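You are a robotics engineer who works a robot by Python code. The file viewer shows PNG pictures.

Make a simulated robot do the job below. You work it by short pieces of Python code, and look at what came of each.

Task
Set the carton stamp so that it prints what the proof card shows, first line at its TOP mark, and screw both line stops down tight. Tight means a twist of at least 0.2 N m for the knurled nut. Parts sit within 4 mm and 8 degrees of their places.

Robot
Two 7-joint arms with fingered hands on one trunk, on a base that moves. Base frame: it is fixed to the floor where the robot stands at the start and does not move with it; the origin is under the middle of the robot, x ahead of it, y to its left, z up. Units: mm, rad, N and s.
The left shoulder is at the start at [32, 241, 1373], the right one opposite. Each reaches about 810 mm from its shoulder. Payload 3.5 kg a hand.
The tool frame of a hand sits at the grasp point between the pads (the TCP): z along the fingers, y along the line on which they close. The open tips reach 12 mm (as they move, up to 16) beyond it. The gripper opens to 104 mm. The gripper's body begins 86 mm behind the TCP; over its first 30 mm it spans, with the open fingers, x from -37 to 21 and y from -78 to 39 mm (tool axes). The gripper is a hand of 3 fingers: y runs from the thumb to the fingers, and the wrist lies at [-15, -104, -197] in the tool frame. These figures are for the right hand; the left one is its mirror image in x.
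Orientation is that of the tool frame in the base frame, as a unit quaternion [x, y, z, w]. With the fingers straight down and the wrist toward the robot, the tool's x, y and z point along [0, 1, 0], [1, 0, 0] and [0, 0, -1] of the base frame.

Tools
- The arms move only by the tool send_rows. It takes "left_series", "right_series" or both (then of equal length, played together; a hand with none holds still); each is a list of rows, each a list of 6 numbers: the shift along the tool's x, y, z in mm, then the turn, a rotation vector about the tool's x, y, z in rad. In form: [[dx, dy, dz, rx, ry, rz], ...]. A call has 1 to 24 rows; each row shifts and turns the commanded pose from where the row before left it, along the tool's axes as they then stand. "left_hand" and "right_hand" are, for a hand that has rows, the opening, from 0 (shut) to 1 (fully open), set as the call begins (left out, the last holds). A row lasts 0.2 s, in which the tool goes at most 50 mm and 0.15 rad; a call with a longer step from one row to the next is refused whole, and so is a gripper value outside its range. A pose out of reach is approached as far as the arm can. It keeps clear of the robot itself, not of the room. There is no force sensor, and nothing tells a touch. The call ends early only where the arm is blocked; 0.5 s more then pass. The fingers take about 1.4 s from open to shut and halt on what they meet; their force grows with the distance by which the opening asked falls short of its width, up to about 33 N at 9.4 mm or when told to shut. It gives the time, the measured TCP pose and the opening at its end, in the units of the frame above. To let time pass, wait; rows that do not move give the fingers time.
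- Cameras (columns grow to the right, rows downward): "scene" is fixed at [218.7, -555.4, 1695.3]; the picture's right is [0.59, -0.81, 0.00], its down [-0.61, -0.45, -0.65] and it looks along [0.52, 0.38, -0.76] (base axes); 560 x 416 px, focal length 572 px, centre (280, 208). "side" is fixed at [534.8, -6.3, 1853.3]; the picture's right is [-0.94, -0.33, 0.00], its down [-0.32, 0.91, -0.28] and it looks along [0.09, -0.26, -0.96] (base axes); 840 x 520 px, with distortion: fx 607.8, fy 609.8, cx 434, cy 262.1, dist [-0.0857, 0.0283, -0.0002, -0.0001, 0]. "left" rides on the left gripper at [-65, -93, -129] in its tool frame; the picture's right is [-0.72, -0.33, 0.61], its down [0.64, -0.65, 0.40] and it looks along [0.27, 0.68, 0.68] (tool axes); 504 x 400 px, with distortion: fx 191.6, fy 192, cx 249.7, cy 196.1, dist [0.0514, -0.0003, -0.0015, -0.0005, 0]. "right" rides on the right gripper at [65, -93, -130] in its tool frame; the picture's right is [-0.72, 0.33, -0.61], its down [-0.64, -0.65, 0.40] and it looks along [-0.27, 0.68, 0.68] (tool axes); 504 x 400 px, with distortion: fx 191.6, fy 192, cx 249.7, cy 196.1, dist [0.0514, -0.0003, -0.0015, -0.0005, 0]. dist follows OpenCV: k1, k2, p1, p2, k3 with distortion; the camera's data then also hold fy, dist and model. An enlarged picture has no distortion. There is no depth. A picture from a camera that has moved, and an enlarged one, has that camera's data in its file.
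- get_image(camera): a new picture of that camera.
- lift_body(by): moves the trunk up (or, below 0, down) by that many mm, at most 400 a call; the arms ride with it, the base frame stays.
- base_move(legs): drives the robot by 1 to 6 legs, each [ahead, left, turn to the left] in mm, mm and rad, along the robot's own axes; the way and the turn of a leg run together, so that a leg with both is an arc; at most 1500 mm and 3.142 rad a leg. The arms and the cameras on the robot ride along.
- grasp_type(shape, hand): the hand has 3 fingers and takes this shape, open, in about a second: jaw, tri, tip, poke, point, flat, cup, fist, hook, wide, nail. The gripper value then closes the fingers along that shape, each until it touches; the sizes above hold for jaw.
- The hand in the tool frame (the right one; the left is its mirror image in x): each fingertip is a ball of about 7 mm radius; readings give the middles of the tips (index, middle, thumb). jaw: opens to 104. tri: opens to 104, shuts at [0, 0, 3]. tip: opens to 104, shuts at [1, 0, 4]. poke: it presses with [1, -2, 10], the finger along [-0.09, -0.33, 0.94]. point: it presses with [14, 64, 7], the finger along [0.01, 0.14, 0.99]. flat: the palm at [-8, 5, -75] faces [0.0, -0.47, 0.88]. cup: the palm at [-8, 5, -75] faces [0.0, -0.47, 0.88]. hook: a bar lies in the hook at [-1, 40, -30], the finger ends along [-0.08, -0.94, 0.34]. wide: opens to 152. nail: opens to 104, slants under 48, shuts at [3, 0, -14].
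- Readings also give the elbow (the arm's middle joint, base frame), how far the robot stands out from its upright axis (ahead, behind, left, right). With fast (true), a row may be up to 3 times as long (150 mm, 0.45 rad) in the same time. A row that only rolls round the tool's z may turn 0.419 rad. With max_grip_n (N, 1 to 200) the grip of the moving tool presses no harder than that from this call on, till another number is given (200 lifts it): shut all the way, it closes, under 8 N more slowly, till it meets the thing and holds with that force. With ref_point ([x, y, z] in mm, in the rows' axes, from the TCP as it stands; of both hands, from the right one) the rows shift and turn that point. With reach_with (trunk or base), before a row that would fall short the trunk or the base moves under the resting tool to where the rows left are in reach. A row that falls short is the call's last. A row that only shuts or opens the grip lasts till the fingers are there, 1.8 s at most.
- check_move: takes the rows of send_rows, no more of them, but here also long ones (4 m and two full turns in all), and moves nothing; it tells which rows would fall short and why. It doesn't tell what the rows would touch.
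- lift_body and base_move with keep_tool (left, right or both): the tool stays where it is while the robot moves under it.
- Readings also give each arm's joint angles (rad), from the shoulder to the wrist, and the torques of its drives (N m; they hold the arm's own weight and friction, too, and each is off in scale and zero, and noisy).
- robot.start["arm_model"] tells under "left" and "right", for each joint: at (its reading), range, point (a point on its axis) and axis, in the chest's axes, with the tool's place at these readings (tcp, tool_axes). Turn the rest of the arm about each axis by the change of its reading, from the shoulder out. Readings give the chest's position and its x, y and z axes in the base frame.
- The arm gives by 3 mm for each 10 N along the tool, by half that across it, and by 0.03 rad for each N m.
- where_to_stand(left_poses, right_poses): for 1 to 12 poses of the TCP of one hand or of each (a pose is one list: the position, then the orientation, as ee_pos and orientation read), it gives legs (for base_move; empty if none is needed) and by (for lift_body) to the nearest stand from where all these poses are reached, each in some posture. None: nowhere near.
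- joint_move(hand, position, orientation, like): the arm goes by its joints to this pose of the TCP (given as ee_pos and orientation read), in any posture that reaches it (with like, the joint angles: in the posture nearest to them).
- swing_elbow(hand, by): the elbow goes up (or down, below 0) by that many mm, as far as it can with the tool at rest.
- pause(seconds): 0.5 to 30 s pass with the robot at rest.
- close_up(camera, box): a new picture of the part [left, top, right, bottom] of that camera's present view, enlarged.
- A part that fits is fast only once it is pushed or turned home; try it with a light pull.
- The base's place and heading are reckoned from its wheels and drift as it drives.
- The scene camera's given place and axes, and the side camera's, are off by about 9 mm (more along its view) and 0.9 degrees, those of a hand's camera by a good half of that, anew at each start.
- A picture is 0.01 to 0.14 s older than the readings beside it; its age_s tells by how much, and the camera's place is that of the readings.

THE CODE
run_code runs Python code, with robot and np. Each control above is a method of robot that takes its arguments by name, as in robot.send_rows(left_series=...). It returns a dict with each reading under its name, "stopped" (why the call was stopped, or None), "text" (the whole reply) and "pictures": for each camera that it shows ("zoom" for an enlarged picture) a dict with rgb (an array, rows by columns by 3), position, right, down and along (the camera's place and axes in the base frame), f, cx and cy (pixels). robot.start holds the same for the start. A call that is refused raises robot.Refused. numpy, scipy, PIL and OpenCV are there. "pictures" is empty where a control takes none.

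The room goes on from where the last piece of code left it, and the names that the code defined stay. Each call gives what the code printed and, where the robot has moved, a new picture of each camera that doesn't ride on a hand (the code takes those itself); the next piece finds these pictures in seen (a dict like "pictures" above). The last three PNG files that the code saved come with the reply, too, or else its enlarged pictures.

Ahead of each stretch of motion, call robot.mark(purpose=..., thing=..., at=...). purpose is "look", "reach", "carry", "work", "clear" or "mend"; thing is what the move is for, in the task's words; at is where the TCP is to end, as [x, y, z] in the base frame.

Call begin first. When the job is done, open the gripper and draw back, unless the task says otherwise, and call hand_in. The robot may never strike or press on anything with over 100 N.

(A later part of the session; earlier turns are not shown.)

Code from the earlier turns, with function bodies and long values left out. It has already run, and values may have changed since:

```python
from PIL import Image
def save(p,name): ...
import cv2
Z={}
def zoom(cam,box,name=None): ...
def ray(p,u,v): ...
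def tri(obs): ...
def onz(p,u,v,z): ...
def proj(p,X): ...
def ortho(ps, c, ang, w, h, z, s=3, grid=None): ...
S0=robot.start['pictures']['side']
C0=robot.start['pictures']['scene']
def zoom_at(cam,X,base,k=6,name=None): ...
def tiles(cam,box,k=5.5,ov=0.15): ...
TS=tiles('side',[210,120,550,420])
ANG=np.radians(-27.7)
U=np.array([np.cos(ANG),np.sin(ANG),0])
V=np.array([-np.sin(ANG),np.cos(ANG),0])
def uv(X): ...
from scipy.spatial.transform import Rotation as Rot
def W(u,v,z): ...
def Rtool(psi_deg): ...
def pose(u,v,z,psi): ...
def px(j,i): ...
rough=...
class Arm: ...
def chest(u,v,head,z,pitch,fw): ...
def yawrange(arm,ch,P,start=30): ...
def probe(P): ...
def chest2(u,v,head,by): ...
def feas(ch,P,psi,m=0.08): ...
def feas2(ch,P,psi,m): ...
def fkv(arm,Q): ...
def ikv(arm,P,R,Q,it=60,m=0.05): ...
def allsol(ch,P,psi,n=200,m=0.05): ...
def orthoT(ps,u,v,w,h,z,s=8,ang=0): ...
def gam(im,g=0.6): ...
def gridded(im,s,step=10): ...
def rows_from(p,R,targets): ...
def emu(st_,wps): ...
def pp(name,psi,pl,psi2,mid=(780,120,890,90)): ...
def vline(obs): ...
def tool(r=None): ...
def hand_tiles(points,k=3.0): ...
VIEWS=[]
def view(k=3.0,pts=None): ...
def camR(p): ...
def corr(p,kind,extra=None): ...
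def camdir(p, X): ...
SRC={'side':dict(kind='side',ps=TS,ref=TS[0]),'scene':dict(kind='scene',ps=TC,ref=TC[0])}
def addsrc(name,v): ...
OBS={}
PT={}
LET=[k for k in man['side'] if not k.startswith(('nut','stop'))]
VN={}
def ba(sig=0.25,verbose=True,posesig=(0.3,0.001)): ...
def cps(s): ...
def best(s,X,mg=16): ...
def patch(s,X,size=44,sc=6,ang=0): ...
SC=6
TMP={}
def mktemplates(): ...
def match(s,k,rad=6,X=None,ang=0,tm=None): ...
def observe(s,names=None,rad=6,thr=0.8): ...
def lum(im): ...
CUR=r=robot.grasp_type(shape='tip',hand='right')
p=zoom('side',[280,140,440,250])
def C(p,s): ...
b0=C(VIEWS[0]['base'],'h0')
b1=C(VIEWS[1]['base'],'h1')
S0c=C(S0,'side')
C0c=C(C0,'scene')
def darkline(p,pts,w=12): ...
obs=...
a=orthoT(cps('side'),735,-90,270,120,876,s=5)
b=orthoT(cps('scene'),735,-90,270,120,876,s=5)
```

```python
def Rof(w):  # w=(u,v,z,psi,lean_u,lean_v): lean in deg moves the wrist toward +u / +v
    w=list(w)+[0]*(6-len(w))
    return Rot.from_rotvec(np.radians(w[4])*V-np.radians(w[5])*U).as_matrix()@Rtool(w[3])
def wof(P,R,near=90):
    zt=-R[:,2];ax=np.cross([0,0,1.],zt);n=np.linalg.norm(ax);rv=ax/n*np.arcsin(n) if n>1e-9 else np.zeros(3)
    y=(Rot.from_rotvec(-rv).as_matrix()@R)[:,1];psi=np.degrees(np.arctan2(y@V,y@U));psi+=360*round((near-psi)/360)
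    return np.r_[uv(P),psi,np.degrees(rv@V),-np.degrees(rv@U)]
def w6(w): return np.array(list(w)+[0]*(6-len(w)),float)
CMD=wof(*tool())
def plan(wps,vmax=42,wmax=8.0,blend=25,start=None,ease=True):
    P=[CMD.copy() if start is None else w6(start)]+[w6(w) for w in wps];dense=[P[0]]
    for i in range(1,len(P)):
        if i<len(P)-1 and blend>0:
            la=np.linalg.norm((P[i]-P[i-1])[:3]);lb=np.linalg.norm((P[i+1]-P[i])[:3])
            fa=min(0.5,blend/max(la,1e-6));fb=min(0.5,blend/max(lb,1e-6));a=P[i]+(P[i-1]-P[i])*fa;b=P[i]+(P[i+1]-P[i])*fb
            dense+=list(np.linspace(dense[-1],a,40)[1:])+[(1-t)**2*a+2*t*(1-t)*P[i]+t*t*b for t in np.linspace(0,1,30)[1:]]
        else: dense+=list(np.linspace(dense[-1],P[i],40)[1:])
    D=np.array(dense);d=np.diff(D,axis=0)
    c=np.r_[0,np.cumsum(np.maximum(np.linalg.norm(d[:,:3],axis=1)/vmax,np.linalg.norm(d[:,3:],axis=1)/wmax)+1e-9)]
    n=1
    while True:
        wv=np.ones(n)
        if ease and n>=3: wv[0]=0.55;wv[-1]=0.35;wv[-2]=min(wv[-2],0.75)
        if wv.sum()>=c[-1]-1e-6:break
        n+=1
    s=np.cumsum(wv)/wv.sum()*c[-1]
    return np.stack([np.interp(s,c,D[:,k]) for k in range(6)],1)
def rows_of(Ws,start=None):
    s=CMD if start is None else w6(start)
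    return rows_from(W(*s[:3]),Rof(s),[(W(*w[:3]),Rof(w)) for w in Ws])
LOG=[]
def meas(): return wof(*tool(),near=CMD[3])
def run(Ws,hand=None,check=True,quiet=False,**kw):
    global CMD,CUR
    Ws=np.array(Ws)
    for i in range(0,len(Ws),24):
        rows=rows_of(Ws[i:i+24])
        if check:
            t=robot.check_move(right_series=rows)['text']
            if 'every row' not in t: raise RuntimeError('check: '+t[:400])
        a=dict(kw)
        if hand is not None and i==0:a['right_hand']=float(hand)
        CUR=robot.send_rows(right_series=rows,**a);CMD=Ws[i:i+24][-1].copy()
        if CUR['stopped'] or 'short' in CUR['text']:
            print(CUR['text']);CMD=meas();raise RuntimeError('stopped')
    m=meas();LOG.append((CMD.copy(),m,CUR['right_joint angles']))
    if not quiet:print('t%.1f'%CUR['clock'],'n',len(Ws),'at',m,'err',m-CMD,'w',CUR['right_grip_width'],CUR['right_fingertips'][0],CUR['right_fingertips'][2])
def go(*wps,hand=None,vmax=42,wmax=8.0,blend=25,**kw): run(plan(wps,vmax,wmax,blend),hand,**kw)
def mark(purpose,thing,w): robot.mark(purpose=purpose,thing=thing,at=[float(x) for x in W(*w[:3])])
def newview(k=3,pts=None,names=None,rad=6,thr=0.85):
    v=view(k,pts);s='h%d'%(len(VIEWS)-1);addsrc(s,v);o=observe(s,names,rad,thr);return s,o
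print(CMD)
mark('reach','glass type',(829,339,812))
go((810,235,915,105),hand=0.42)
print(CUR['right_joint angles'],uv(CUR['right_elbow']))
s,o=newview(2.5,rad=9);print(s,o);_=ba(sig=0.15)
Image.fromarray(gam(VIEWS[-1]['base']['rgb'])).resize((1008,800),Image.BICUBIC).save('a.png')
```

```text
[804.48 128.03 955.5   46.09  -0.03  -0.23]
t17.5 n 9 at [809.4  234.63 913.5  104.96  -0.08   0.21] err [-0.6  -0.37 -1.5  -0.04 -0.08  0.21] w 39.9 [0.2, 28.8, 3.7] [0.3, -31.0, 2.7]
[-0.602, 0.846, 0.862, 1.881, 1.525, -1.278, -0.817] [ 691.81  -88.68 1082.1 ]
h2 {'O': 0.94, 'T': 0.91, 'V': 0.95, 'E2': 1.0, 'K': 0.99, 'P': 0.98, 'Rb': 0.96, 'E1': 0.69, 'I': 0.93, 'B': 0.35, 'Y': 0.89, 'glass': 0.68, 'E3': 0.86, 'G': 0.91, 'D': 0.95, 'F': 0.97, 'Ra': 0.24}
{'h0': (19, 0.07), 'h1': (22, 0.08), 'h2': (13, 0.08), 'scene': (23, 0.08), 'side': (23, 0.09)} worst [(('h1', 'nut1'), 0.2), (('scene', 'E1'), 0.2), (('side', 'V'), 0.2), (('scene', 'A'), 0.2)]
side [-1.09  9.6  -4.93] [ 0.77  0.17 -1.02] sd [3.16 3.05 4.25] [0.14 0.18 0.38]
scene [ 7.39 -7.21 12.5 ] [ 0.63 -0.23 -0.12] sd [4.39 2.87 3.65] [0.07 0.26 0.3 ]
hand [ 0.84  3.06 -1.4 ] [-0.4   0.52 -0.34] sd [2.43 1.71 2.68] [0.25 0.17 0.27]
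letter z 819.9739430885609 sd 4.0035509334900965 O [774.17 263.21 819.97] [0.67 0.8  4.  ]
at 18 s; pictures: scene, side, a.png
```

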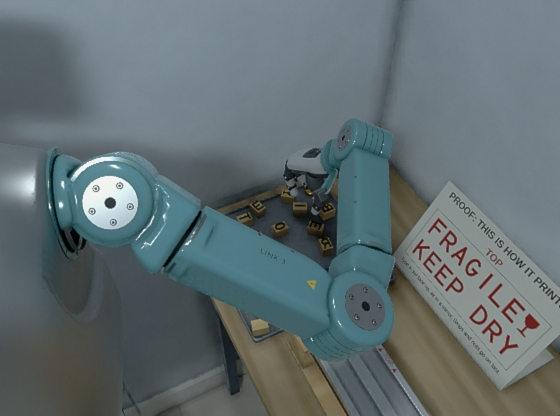

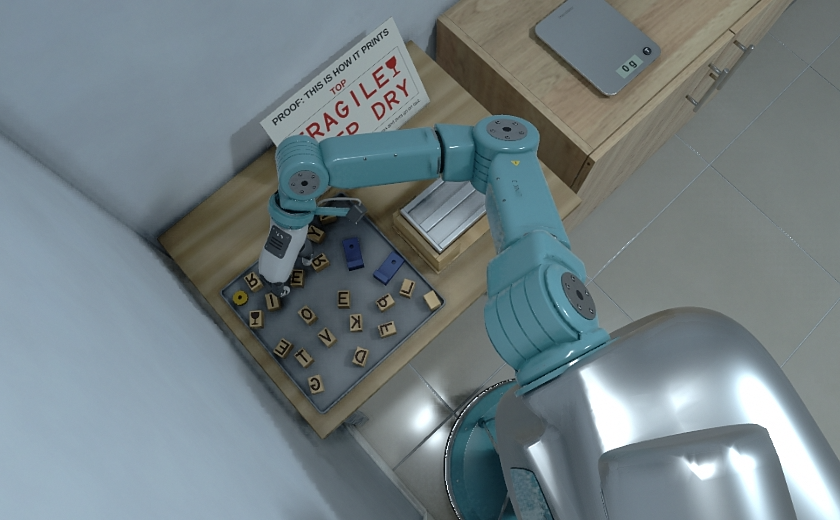

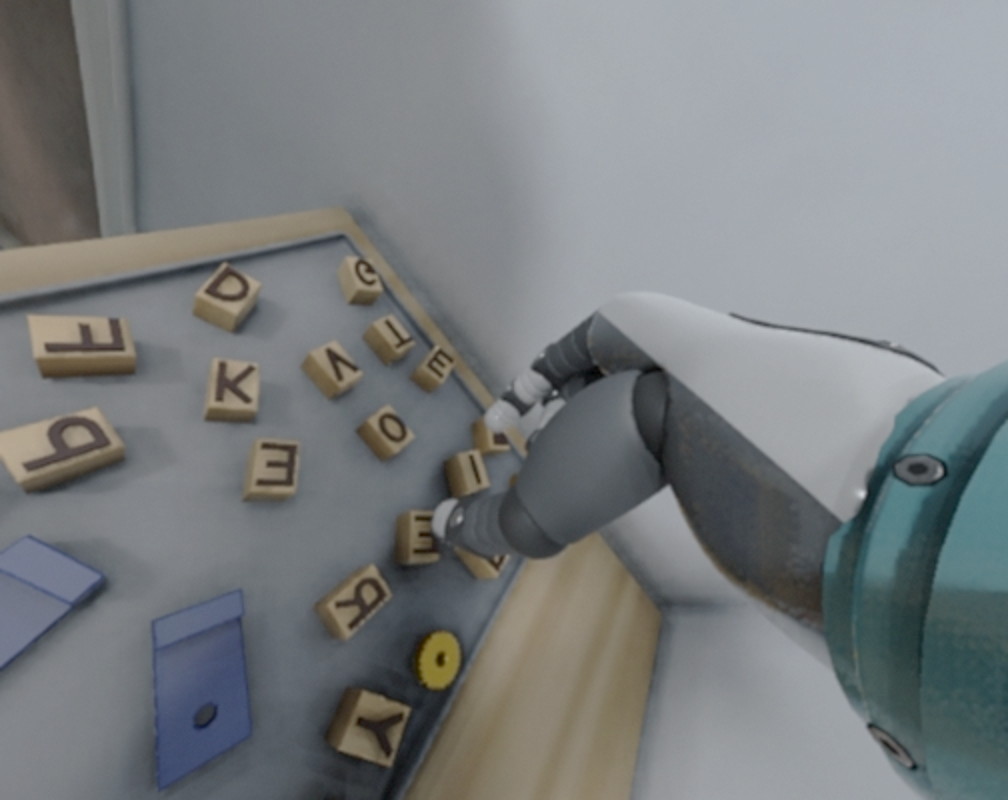

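```python
def tips(r=None):
    r=r or CUR;p,R=tool(r);return [p+R@np.array(t) for t in r['right_fingertips']]
def draw_ball(im,p,X,rad,sc,col=(255,0,0)):
    q=proj(p,X)*sc;d=(X-p['position']);d/=np.linalg.norm(d);a=np.cross(d,[0,0,1.]);a/=np.linalg.norm(a);b=np.cross(d,a)
    t=np.linspace(0,2*np.pi,60)[:,None];c=proj(p,X+rad*(np.cos(t)*a+np.sin(t)*b))*sc
    cv2.polylines(im,[np.round(c*16).astype(np.int32)],True,col,1,cv2.LINE_AA,4);cv2.drawMarker(im,tuple(np.round(q).astype(int).tolist()),col,cv2.MARKER_CROSS,7,1)
def big(p,sc=2,g=0.7): return np.ascontiguousarray(cv2.resize(gam(p['rgb'],g),None,fx=sc,fy=sc,interpolation=cv2.INTER_CUBIC))
T=tips();mid=(T[0]+T[2])/2
ph=zoom_at('right',mid,VIEWS[-1]['base'],4.5);phc=C(ph,'h2');im=big(ph)
for X in T:draw_ball(im,phc,X,7,2)
Image.fromarray(im).save('a.png')
pc_=zoom_at('scene',mid,C0c,6);im=big(pc_)
for X in T:draw_ball(im,C(pc_,'scene'),X,7,2)
Image.fromarray(im).save('b.png')
ps_=zoom_at('side',mid,S0c,6);im=big(ps_,1.5)
for X in T:draw_ball(im,C(ps_,'side'),X,7,1.5)
Image.fromarray(im).save('c.png')
```

```text
at 18 s; pictures: a.png, b.png, c.png
```

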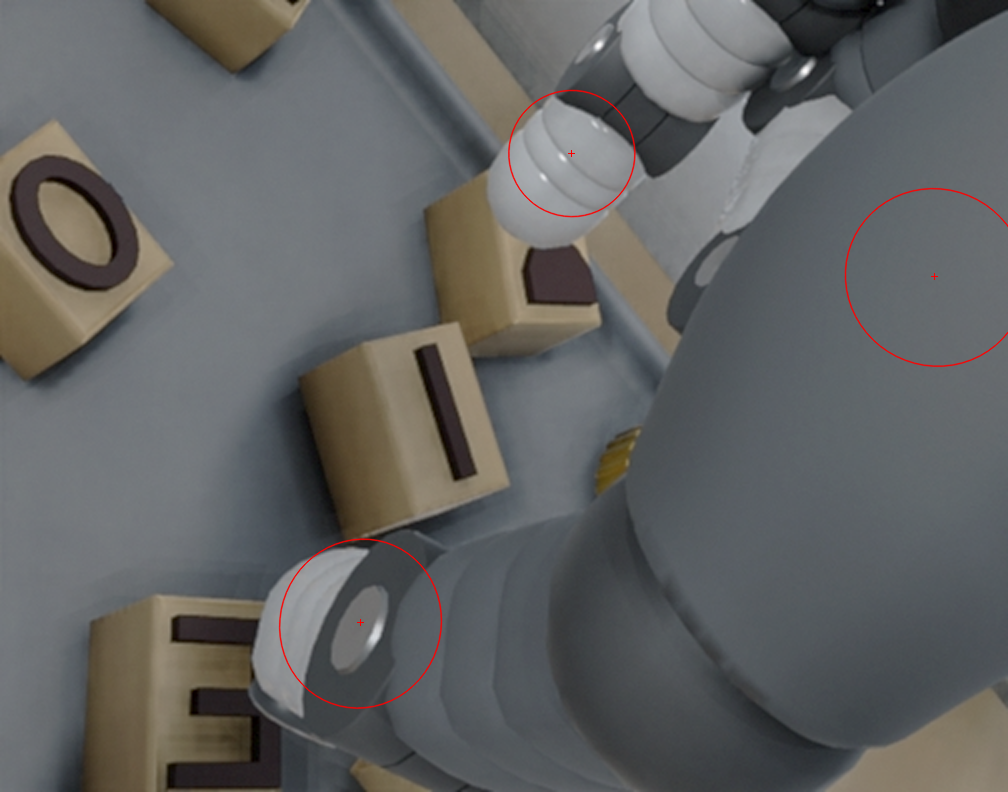

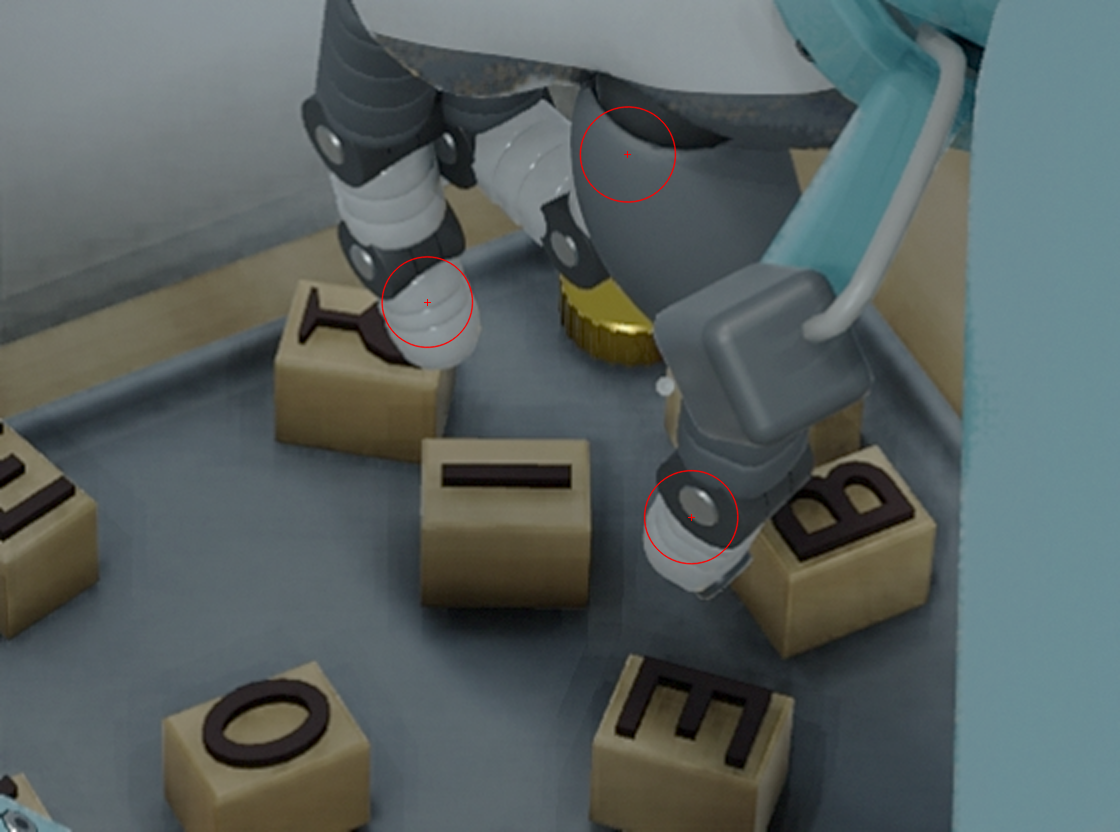

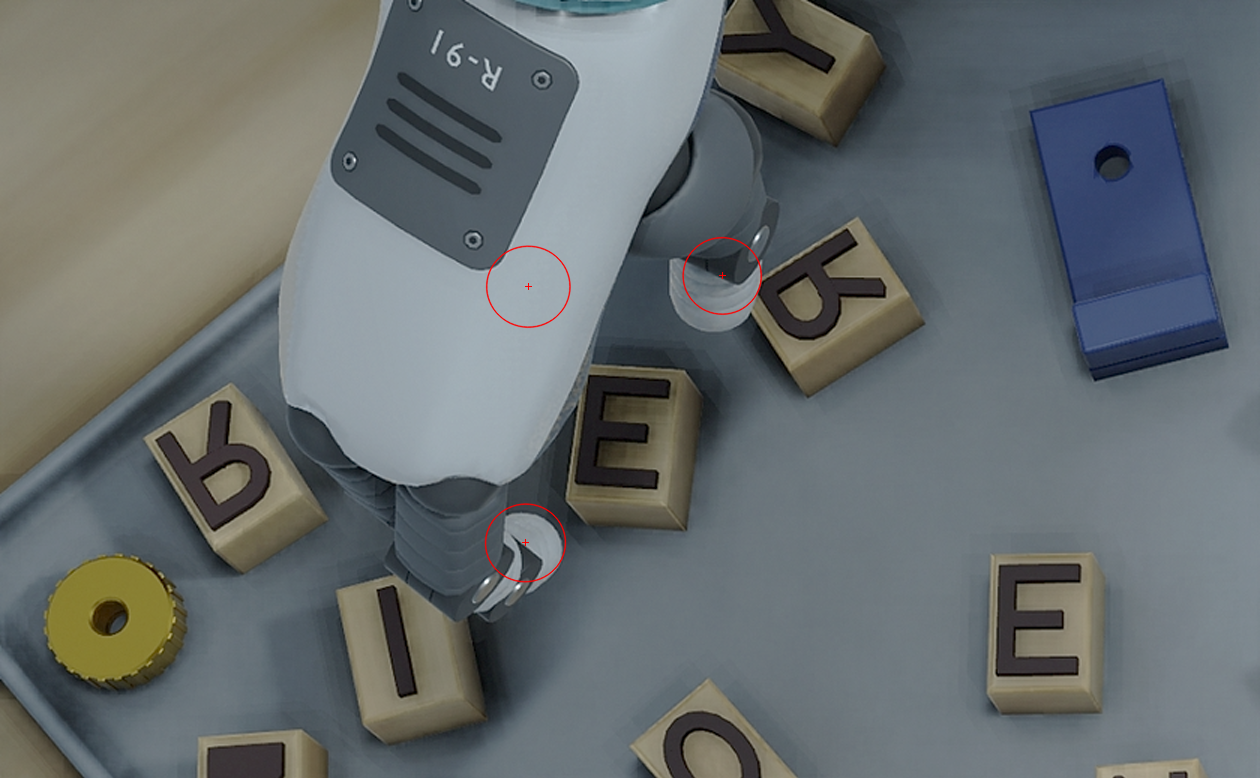

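```python
p,R=tool()
X,e=tri([(phc,547/2,187/2),(C(pc_,'scene'),436/2,326/2),(C(ps_,'side'),526/1.5,549/1.5)]);print('index',R.T@(X-p),e)
X,e=tri([(phc,332/2,628/2),(C(pc_,'scene'),688/2,546/2),(C(ps_,'side'),711/1.5,292/1.5)]);print('thumb',R.T@(X-p),e)
# block height from the I in the scene picture
q=C(pc_,'scene')
for top,bot in [((421,518),(421,606)),((590,518),(586,606))]:
    A_=onz(q,top[0]/2,top[1]/2,818.9);o,d=ray(q,bot[0]/2,bot[1]/2);t=((A_-o)[:2]@d[:2])/(d[:2]@d[:2]);print('bottom z',(o+t*d)[2])
a=orthoT(cps('side'),735,10,50,120,874.5,s=9);b=orthoT(cps('scene'),735,10,50,120,874.5,s=9);c=orthoT(cps('side'),735,-190,50,120,874.5,s=9)
Image.fromarray(gridded(np.concatenate([a,b,c],1),9)).save('a.png')
a=orthoT(cps('side'),*uv(PT['O'])[:2],50,50,818.9,s=12,ang=0.65);b=orthoT(cps('scene'),*uv(PT['O'])[:2],50,50,818.9,s=12,ang=0.65);
c=orthoT(cps('h1'),*uv(PT['P'])[:2],50,50,818.9,s=12,ang=85);d=orthoT(cps('h2'),*uv(PT['O'])[:2],50,50,818.9,s=12,ang=0.65)
Image.fromarray(gridded(gam(np.concatenate([np.concatenate([a,b],1),np.concatenate([c,d],1)],0)),12,5)).save('b.png')
print([uv(C(x,s)['position']) for x,s in ((S0,'side'),(C0,'scene'),(VIEWS[2]['base'],'h2'))])
```

```text
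index [-1.85 29.05 10.98] [0.2852118736828846, 0.1648592615578816, 0.4397264736359639]
thumb [ -2.27 -28.49  12.85] [0.4661101590810744, 0.46398112957491516, 0.6706496481619614]
bottom z 796.0849744504548
bottom z 796.0804559141882
[array([ 469.43,  251.03, 1855.38]), array([ 464.42, -381.1 , 1690.5 ]), array([ 774.79,  125.77, 1042.76])]
at 18 s; pictures: a.png, b.png
```

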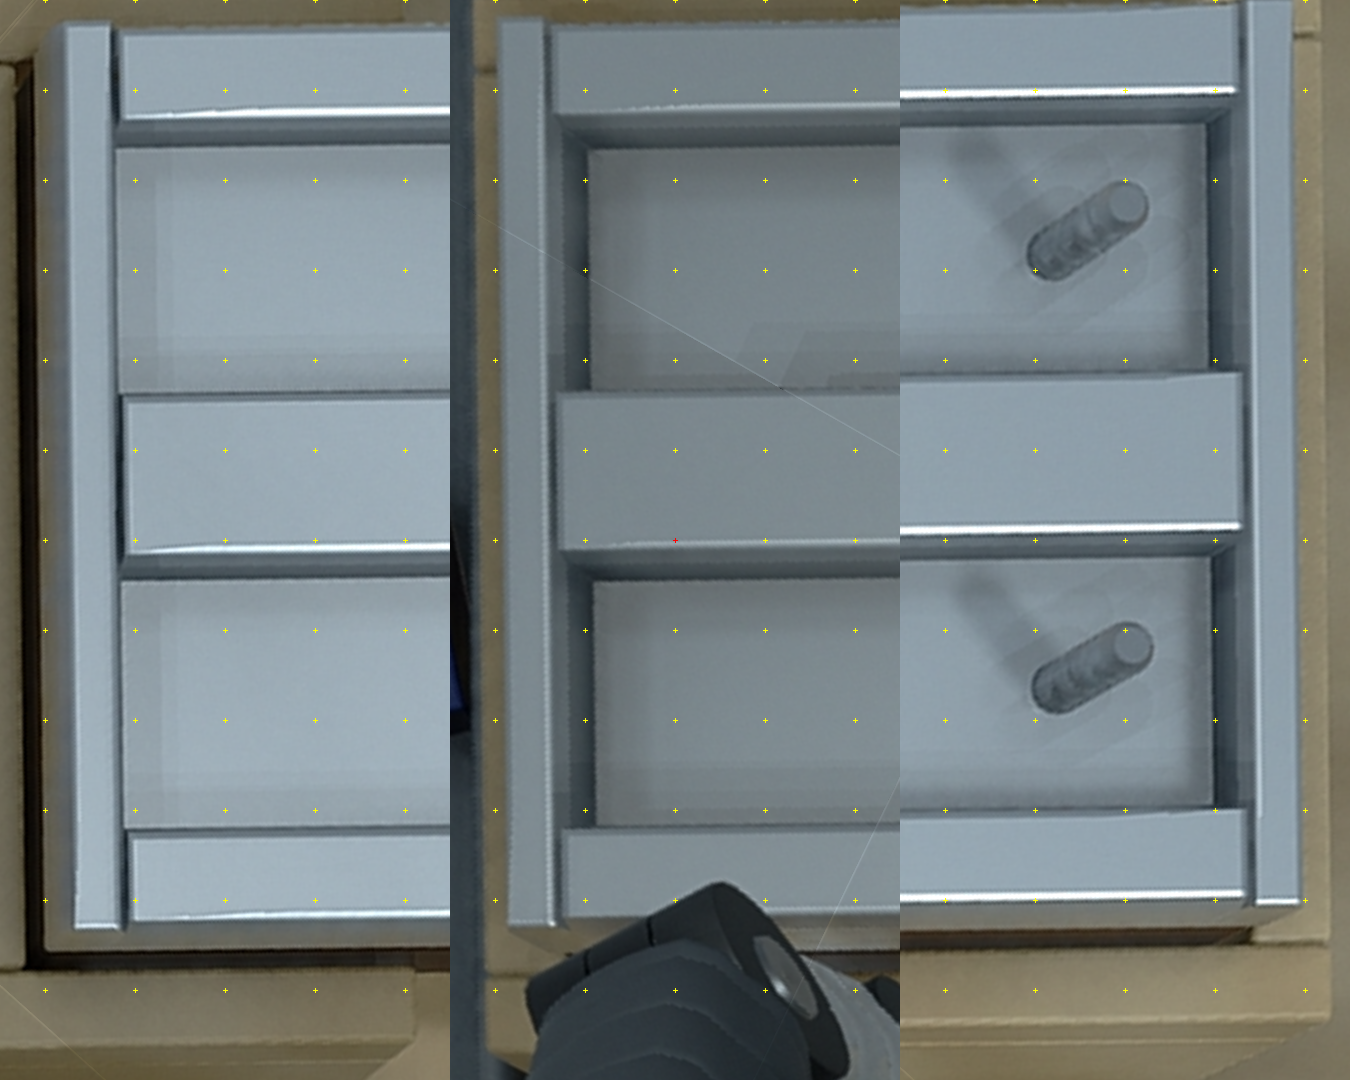

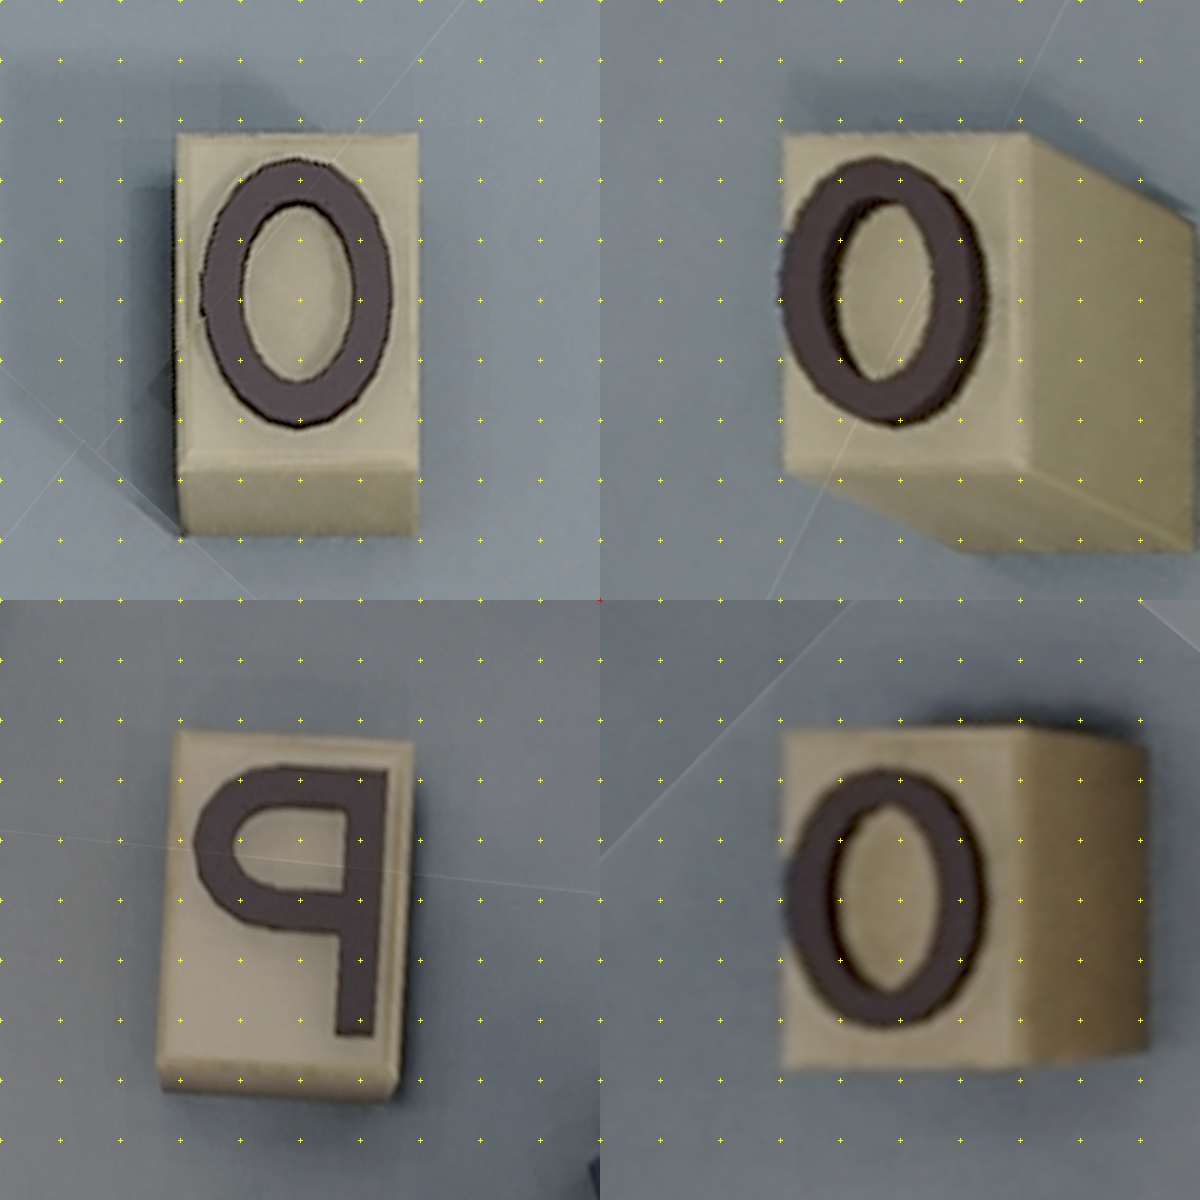

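```python
from scipy.spatial import ConvexHull
from scipy.optimize import minimize
from scipy.ndimage import map_coordinates
BW,BL,BH=20.,28.,22.
def ZL(): return float(np.mean([PT[k][2] for k in LET]))
def box_pts(u,v,th,ztop,w=BW,l=BL,h=BH):
    t=np.radians(th);up=np.cos(t)*U+np.sin(t)*V;lf=-np.sin(t)*U+np.cos(t)*V
    return np.array([W(u,v,ztop-dz)+a*l/2*up+b*w/2*lf for dz in(0,h) for a,b in((1,1),(1,-1),(-1,-1),(-1,1))])
def woodness(p):
    f=p['rgb'].astype(np.float32);return cv2.GaussianBlur((f[...,0]-f[...,2])/(f.sum(2)+30)*3+0.5*np.log(f[...,0]+10),(0,0),0.8)
def sil_score(p,wd,P,dl=1.5):
    q=proj(p,P);hv=q[ConvexHull(q).vertices];sc=0
    for a,b in zip(hv,np.roll(hv,-1,0)):
        L=np.linalg.norm(b-a)
        if L<3:continue
        n=np.array([(b-a)[1],-(b-a)[0]])/L;c=a+(b-a)*np.linspace(0.12,0.88,14)[:,None]
        g=map_coordinates(wd,(c-dl*n).T[::-1],order=1,mode='nearest')-map_coordinates(wd,(c+dl*n).T[::-1],order=1,mode='nearest')
        sc+=L*np.mean(np.tanh(g/0.4))
    return sc
def fit_block(ps,u,v,th,ztop,coarse=True,**kw):
    ws=[woodness(p) for p in ps];x=np.array([u,v,th],float)
    for dl in ((7,3.5,1.5) if coarse else (3,1.5)):
        f=lambda x:-sum(sil_score(p,w,box_pts(*x,ztop,**kw),dl) for p,w in zip(ps,ws))
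        x=minimize(f,x,method='Nelder-Mead',options=dict(initial_simplex=np.vstack([x,x+np.diag([dl/4,dl/4,dl/1.5])]),xatol=0.01,fatol=0.01)).x
    return x
TH0={k:v[1] for k,v in rough.items()};TH0.update(O=0,T=0,V=0,B=0)
BLK={}
def fit_all(names=None):
    zt=ZL()-1.6
    for k in names or LET+['sp']:
        if k in BLK: X=W(*BLK[k][:2],zt);th=BLK[k][2]
        elif k=='sp': X=onz(C(TS[0],'side'),*proj(TS[0],W(*rough['sp'][0],787)),zt);th=-12
        else: X=PT[k];th=TH0[k]
        BLK[k]=fit_block([best('side',X,22)],*uv(X)[:2],th,zt)
fit_all()
im=orthoT(cps('side'),765,212,320,320,ZL()-1.6,s=3.6).copy()
for k,b in BLK.items():
    P=np.array([uv(x) for x in box_pts(*b,0)[:4]]);q=np.c_[576+(212-P[:,1])*3.6,576+(765-P[:,0])*3.6]
    cv2.polylines(im,[np.round(q*16).astype(np.int32)],True,(255,0,0),1,cv2.LINE_AA,4);cv2.line(im,tuple(q[0].round().astype(int).tolist()),tuple(q[1].round().astype(int).tolist()),(0,255,0),1)
    print(k,b)
Image.fromarray(im).save('a.png')
```

```text
O [774.51 263.44   0.45]
T [720.51 315.32   0.47]
V [721.23 262.73   0.38]
E2 [753.99 197.95 138.91]
K [707.32 208.87 -37.93]
P [700.67 147.28  81.89]
Rb [835.13 187.08  82.59]
E1 [838.73 234.97 134.37]
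I [834.7  294.48 -26.53]
B [881.39 264.7    0.39]
Y [881.72 159.33  19.7 ]
glass [829.12 335.79 -37.73]
E3 [757.13 331.76 -74.57]
G [671.59 328.54 -23.42]
D [656.86 241.04 -60.39]
F [662.28 175.91  66.28]
L [694.17 101.14 -61.56]
A [ 896.14  119.43 -113.79]
Ra [886.91 298.53 172.86]
sp [648.47  83.55 -11.47]
at 18 s; pictures: a.png
```

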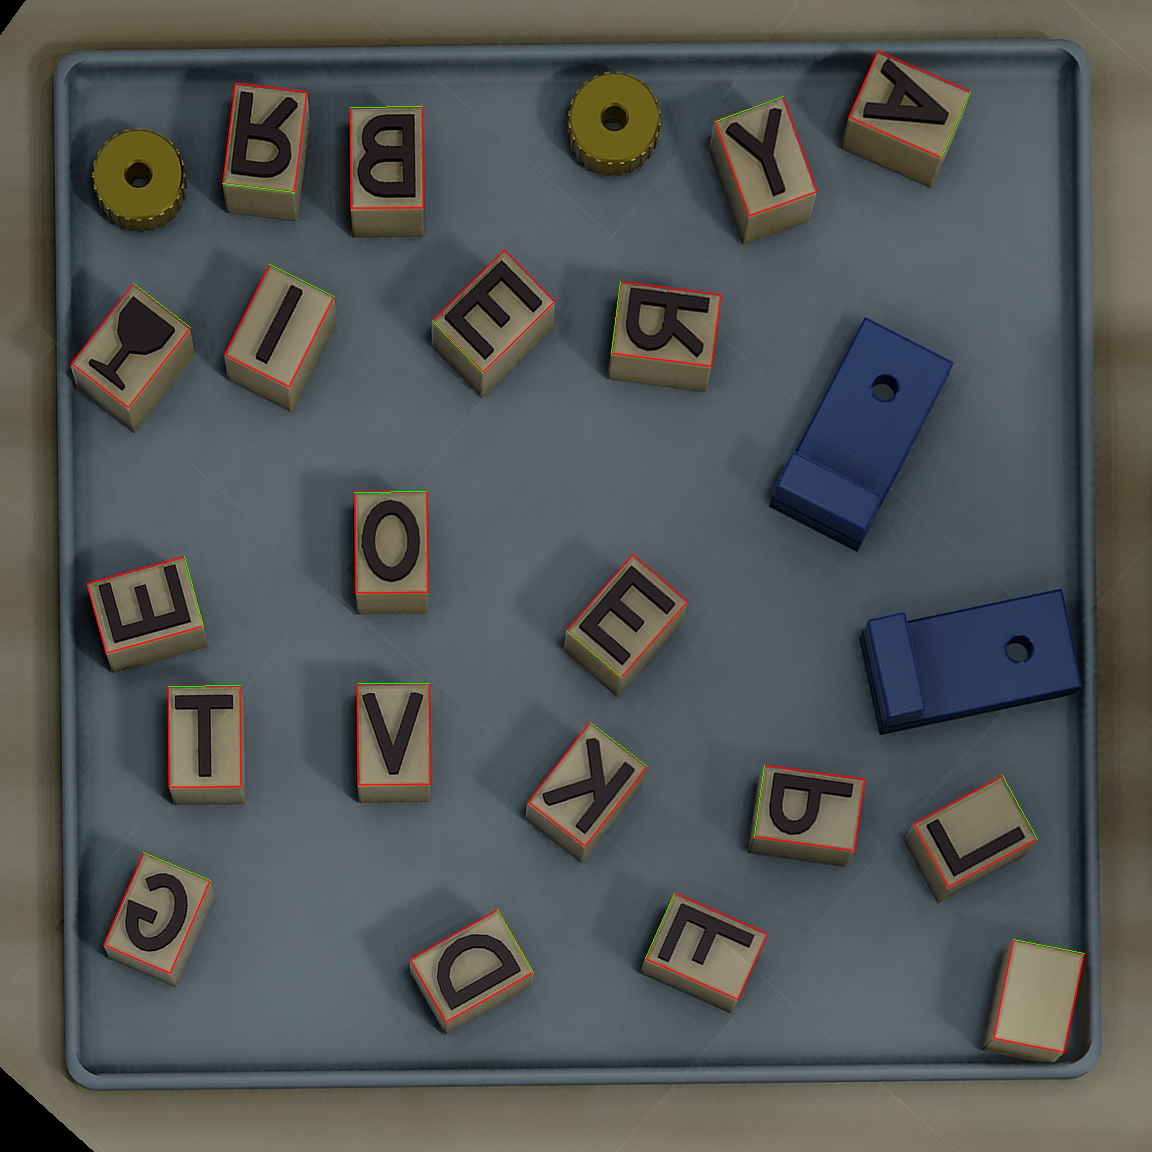

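```python
b=BLK['glass'];w=(b[0],b[1],856,b[2]+180)
print(robot.check_move(right_series=rows_of([w6(w),w6((b[0],b[1],820,b[2]+180)),w6((b[0],b[1],870,b[2]+180)),w6((770,100,920,170)),w6((767,10,915,180)),w6((767,10,888,180))]))['text'][:300])
go((b[0]-3,b[1]-8,880,b[2]+175),w,blend=20)
print(CUR['right_joint angles'],uv(CUR['right_elbow']))
s,o=newview(2.5,rad=6);print(s,o);_=ba(sig=0.15)
Image.fromarray(gam(VIEWS[-1]['base']['rgb'])).resize((1008,800),Image.BICUBIC).save('a.png')
def tipshots(names=('b','c')):
    T=tips();mid=(T[0]+T[2])/2-[0,0,12]
    for cam,base,kind,sc,nm in (('scene',C0c,'scene',2,names[0]),('side',S0c,'side',1.5,names[1])):
        p=zoom_at(cam,mid,base,6);im=big(p,sc)
        for X in (T[0],T[2]):draw_ball(im,C(p,kind),X,7,sc)
        Image.fromarray(im).save(nm+'.png');Z[cam]=C(p,kind)
tipshots()
```

```text
every row is in reach
right fingertips at the last pose, as now bent (base frame): [[658.0, -334.0, 883.0], [691.0, -342.0, 934.0], [710.0, -362.0, 884.0]]
t19.3 n 7 at [828.21 337.12 854.6  142.3    0.15  -0.18] err [-0.91  1.33 -1.4   0.03  0.15 -0.18] w 39.9 [0.2, 28.8, 3.7] [0.3, -31.0, 2.7]
[0.304, 1.042, -0.08, 1.182, 1.689, -1.457, -1.538] [ 751.72   61.59 1087.2 ]
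h3 {'O': 0.97, 'T': 0.93, 'V': 0.95, 'E2': 0.92, 'K': 0.82, 'E1': 0.99, 'I': 1.0, 'B': 0.97, 'glass': 0.97, 'E3': 0.87, 'G': 0.83, 'D': 0.83, 'Ra': 0.95}
{'h0': (19, 0.07), 'h1': (22, 0.09), 'h2': (13, 0.09), 'h3': (10, 0.15), 'scene': (23, 0.09), 'side': (23, 0.08)} worst [(('h3', 'E3'), 0.3), (('h3', 'V'), 0.3), (('scene', 'E1'), 0.2), (('h1', 'nut1'), 0.2)]
side [ 2.15  9.02 -2.32] [ 0.81 -0.01 -1.56] sd [2.84 2.89 4.16] [0.14 0.17 0.3 ]
scene [12.7  -7.59 14.41] [ 0.62 -0.59 -0.55] sd [3.79 2.87 3.52] [0.07 0.21 0.24]
hand [ 1.24  3.21 -2.02] [-0.05  0.29 -0.73] sd [2.46 1.7  2.72] [0.2  0.14 0.22]
letter z 821.7079141713741 sd 3.9940167794930024 O [772.3  262.7  821.72] [0.4  0.48 3.99]
at 19 s; pictures: scene, side, a.png, b.png, c.png
```

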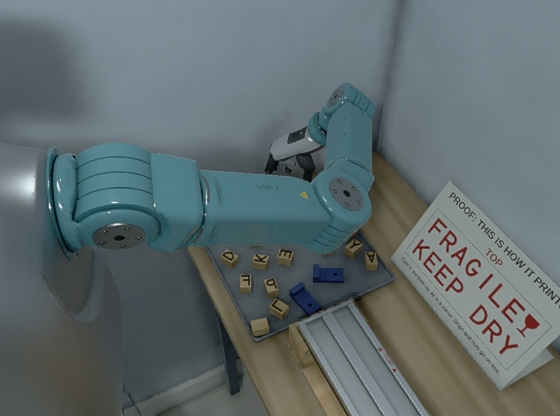

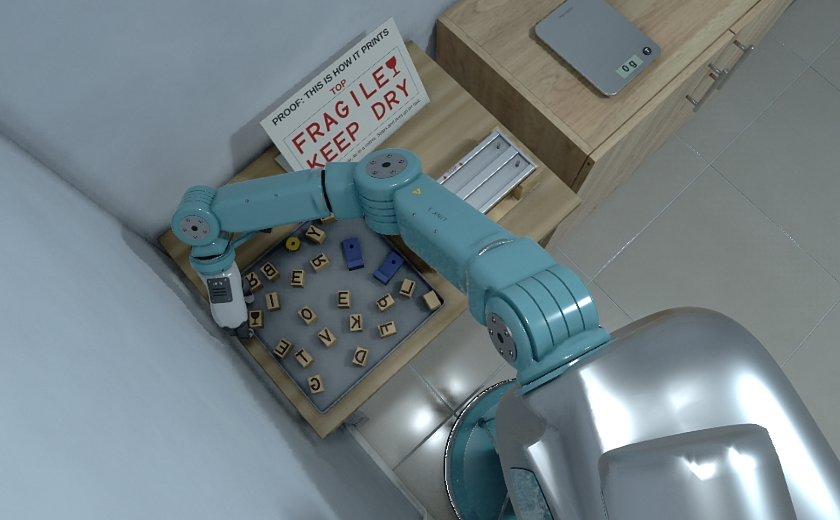

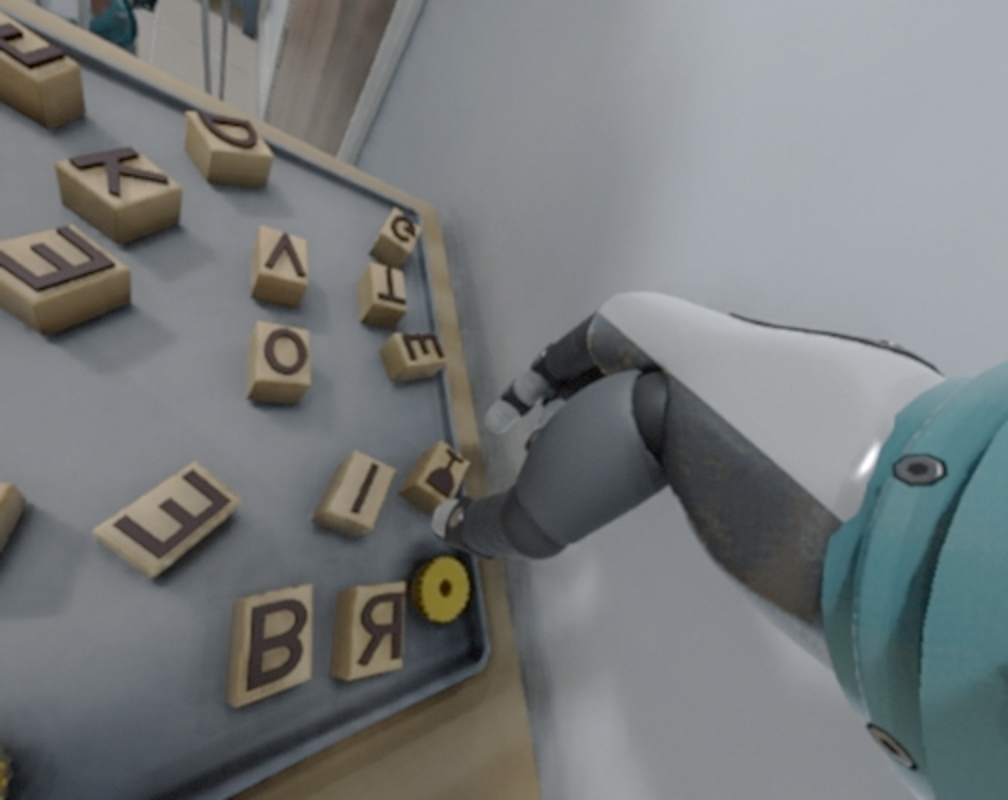

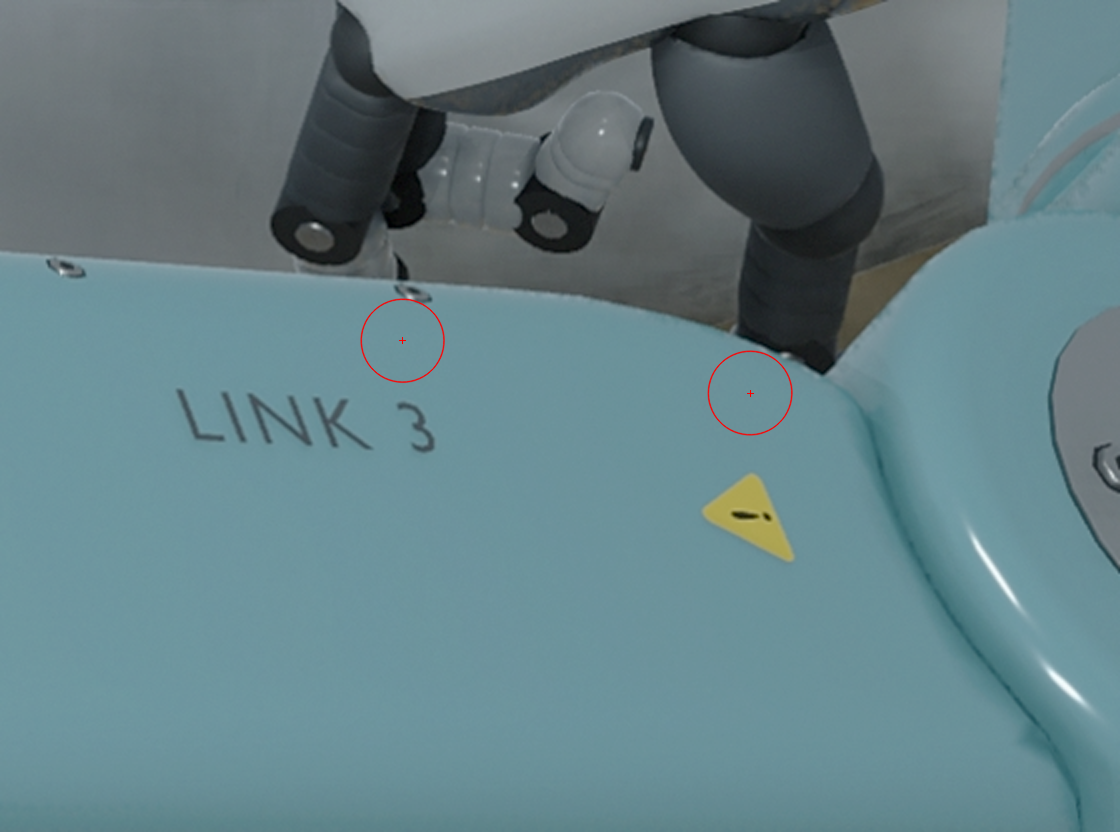

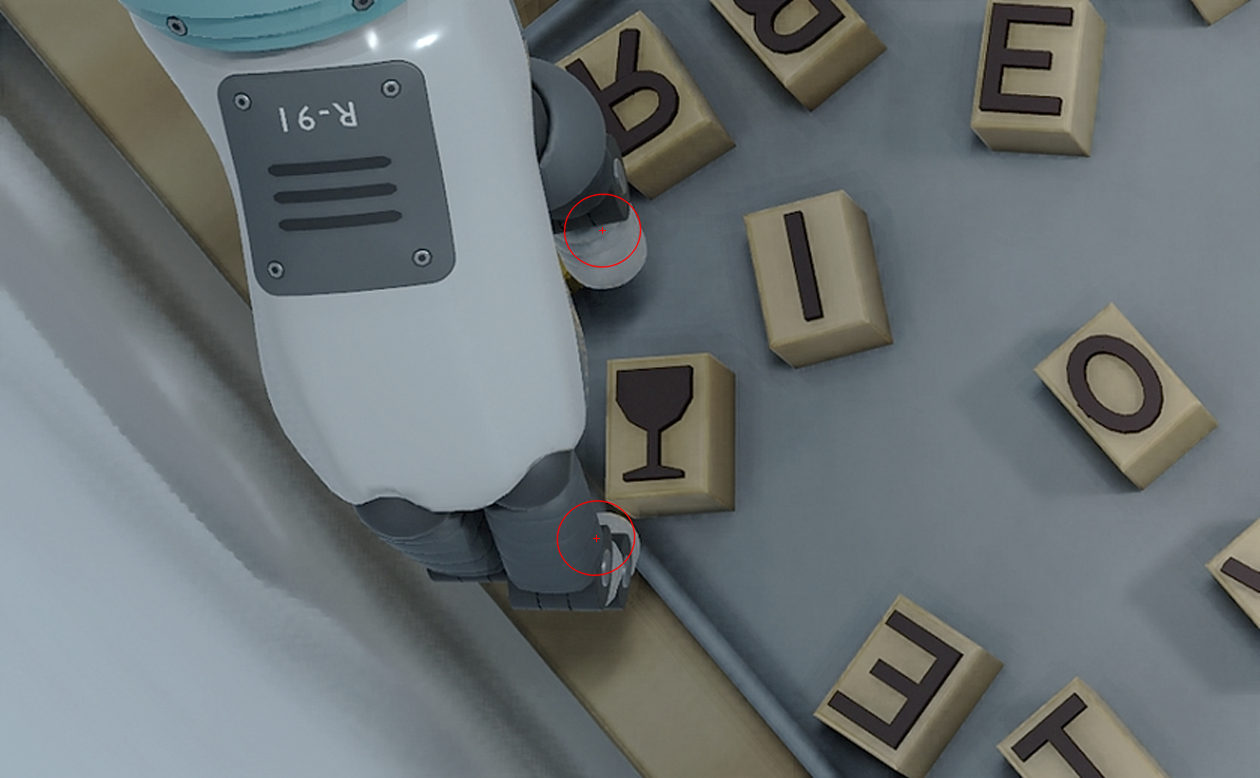

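```python
REL=3.0
def sweep(m,p,X,ang=0,op='dil',sc=SC):
    d=X-p['position'];t=d/(-d[2])  # ray direction per mm down
    a=ANG+np.radians(ang);up=np.array([np.cos(a),np.sin(a),0]);rt=np.array([np.sin(a),-np.cos(a),0])
    v=np.array([t@rt,-(t@up)])*sc;out=None
    for h in np.linspace(-REL/2,REL/2,13):
        M=np.float32([[1,0,v[0]*h],[0,1,v[1]*h]]);w=cv2.warpAffine(m,M,m.shape[::-1],flags=cv2.INTER_LINEAR)
        out=w if out is None else (np.maximum(out,w) if op=='dil' else np.minimum(out,w))
    return out
def lum0(im):
    f=cv2.GaussianBlur(im[...,0].astype(np.float32),(0,0),0.7);n=f.shape[0];c=f[n//2-60:n//2+60,n//2-60:n//2+60]
    hi=np.percentile(c,85);lo=np.percentile(c,12);lo=min(lo,0.42*hi)
    return np.clip((f-(lo+0.25*(hi-lo)))/(0.45*(hi-lo)),0,1).astype(np.float32)
GLY={}
def mkgly():
    mktemplates()
    for k in LET:
        d=(1-lum0(patch('side',PT[k],size=32,sc=SC)))*cv2.dilate(TMP[k][2],np.ones((5,5),np.uint8))
        GLY[k]=(sweep(d,C(S0,'side'),PT[k],op='ero'),BLK[k][2],np.array(uv(PT[k])[:2]-BLK[k][:2]))
fit_all();mkgly()
def match(s,k,rad=6,X=None):
    X=PT[k] if X is None else X
    p=best(s,X,12)
    if p is None:return None
    im=patch(s,X,size=32+2*rad,sc=SC)
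    if k in GLY:
        sil=sweep(GLY[k][0],p,X);g=cv2.GaussianBlur(1-sil,(0,0),2.0)
        m=(sil>0.5).astype(np.uint8);mask=np.zeros_like(m);cv2.fillConvexPoly(mask,cv2.convexHull(cv2.findNonZero(m)),1)
        mask=(mask|cv2.dilate(m,cv2.getStructuringElement(cv2.MORPH_ELLIPSE,(13,13)))).astype(np.float32);I=cv2.GaussianBlur(lum0(im),(0,0),2.0)
    else: g,mask,_=TMP[k];I=lum(im)
    c=cv2.matchTemplate(I,g,cv2.TM_CCOEFF_NORMED,mask=mask);c=np.nan_to_num(c,nan=-1,posinf=-1,neginf=-1)
    i,j=np.unravel_index(c.argmax(),c.shape)
    if not(0<i<c.shape[0]-1 and 0<j<c.shape[1]-1):return None
    sub=lambda a,b,c_:0.5*(a-c_)/(a-2*b+c_)
    di=i+sub(*c[i-1:i+2,j])-rad*SC;dj=j+sub(*c[i,j-1:j+2])-rad*SC
    return X-di/SC*U-dj/SC*V,float(c[i,j]),p
for s in SRC:
    if s!='side':print(s,observe(s,rad=3,thr=0.88))
for ps_ in ((0.3,0.001),(0.12,0.0004),(0.6,0.004)):
    _=ba(sig=0.12,posesig=ps_);print({k:(v[:3],np.degrees(v[3:])) for k,v in VN.items()})
```

```text
scene {'O': 0.96, 'T': 0.95, 'V': 0.95, 'E2': 0.95, 'K': 0.96, 'P': 0.98, 'Rb': 0.97, 'E1': 0.91, 'I': 0.96, 'B': 0.95, 'Y': 0.97, 'glass': 0.93, 'E3': 0.95, 'G': 0.91, 'D': 0.96, 'F': 0.96, 'L': 0.97, 'A': 0.97, 'Ra': 0.9}
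h0 {'O': 0.98, 'T': 0.96, 'V': 0.98, 'E2': 0.99, 'K': 0.99, 'P': 0.98, 'Rb': 0.99, 'E1': 0.96, 'I': 0.96, 'B': 0.96, 'Y': 0.99, 'glass': 0.96, 'E3': 0.97, 'G': 0.96, 'D': 0.99, 'F': 1.0, 'L': 0.97, 'A': 0.96, 'Ra': 0.85}
h1 {'O': 0.95, 'T': 0.95, 'V': 0.96, 'E2': 0.98, 'K': 0.99, 'P': 1.0, 'Rb': 0.93, 'E1': 0.9, 'I': 0.93, 'B': 0.89, 'Y': 0.98, 'glass': 0.93, 'E3': 0.95, 'G': 0.94, 'F': 1.0, 'L': 1.0, 'A': 0.93, 'Ra': 0.84}
h2 {'O': 0.95, 'T': 0.91, 'V': 0.95, 'E2': 0.99, 'K': 0.99, 'P': 0.97, 'Rb': 0.99, 'E1': 0.66, 'I': 0.95, 'B': 0.31, 'Y': 0.86, 'glass': 0.63, 'E3': 0.94, 'G': 0.91, 'D': 0.96, 'F': 0.98}
h3 {'O': 0.98, 'T': 0.93, 'V': 0.94, 'E2': 0.96, 'K': 0.93, 'E1': 0.98, 'I': 0.99, 'B': 0.99, 'glass': 0.98, 'E3': 0.93, 'G': 0.73, 'D': 0.89, 'Ra': 0.95}
{'h0': (18, 0.06), 'h1': (21, 0.08), 'h2': (12, 0.07), 'h3': (12, 0.07), 'scene': (23, 0.08), 'side': (23, 0.04)} worst [(('scene', 'E2'), 0.2), (('h1', 'A'), 0.2), (('h1', 'nut1'), 0.2), (('scene', 'E1'), 0.2)]
side [ 1.24  8.81 -2.04] [ 0.79  0.04 -1.56] sd [2.43 2.46 4.12] [0.11 0.15 0.3 ]
scene [11.76 -8.56 14.87] [ 0.56 -0.54 -0.55] sd [3.74 2.77 3.49] [0.06 0.21 0.24]
hand [ 1.2   2.97 -1.89] [-0.1   0.27 -0.74] sd [2.45 1.68 2.71] [0.2  0.13 0.22]
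letter z 821.7763833039762 sd 3.9764193714857656 O [772.22 262.64 821.77] [0.4  0.47 3.98]
{'h0': (array([-0.13, -0.21,  0.41]), array([0.03, 0.03, 0.02])), 'h1': (array([ 0.32,  0.41, -0.41]), array([-0.06, -0.  , -0.03])), 'h2': (array([-0.09, -0.72,  0.  ]), array([ 0.04, -0.02,  0.01])), 'h3': (array([-0.05,  0.41, -0.01]), array([-0.02, -0.01, -0.02]))}
{'h0': (18, 0.08), 'h1': (21, 0.09), 'h2': (12, 0.08), 'h3': (12, 0.07), 'scene': (23, 0.09), 'side': (23, 0.04)} worst [(('scene', 'E2'), 0.2), (('h1', 'A'), 0.2), (('h1', 'nut1'), 0.2), (('h0', 'Y'), 0.2)]
side [ 2.91  6.67 -1.83] [ 0.74 -0.1  -1.9 ] sd [2.21 2.32 3.99] [0.11 0.13 0.23]
scene [15.95 -8.73 15.22] [ 0.59 -0.78 -0.82] sd [2.93 2.77 3.25] [0.05 0.16 0.18]
hand [ 2.19  3.2  -1.88] [ 0.17  0.16 -0.95] sd [2.44 1.66 2.73] [0.15 0.1  0.17]
letter z 822.569122719987 sd 3.980207089185244 O [772.14 263.   822.56] [0.23 0.3  3.98]
{'h0': (array([-0.07, -0.17,  0.42]), array([0.03, 0.02, 0.03])), 'h1': (array([ 0.17,  0.33, -0.21]), array([-0.05,  0.  , -0.02])), 'h2': (array([-0.11, -0.58, -0.08]), array([ 0.03, -0.02,  0.01])), 'h3': (array([0.02, 0.25, 0.03]), array([-0.02,  0.  , -0.02]))}
{'h0': (18, 0.06), 'h1': (21, 0.08), 'h2': (12, 0.06), 'h3': (12, 0.06), 'scene': (23, 0.08), 'side': (23, 0.05)} worst [(('scene', 'E2'), 0.2), (('h1', 'A'), 0.2), (('scene', 'E1'), 0.2), (('h1', 'nut1'), 0.1)]
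side [ 0.16 10.27 -1.78] [ 0.83  0.13 -1.29] sd [2.8  2.68 4.63] [0.12 0.16 0.35]
scene [ 8.44 -8.54 14.97] [ 0.54 -0.36 -0.34] sd [4.28 2.86 4.28] [0.06 0.24 0.28]
hand [ 0.48  2.8  -2.13] [-0.27  0.35 -0.52] sd [2.5  1.81 2.73] [0.24 0.18 0.26]
letter z 821.5755754393349 sd 4.114082440066118 O [772.29 262.22 821.57] [0.71 0.74 4.11]
{'h0': (array([-0.26, -0.19,  0.37]), array([ 0.  ,  0.08, -0.03])), 'h1': (array([ 0.48,  0.48, -0.47]), array([-0.09,  0.01, -0.07])), 'h2': (array([-0.01, -0.86,  0.11]), array([ 0.01, -0.01, -0.02])), 'h3': (array([-0.17,  0.56, -0.07]), array([-0.  ,  0.02, -0.03]))}
at 19 s; pictures: none, as the robot has not moved
```

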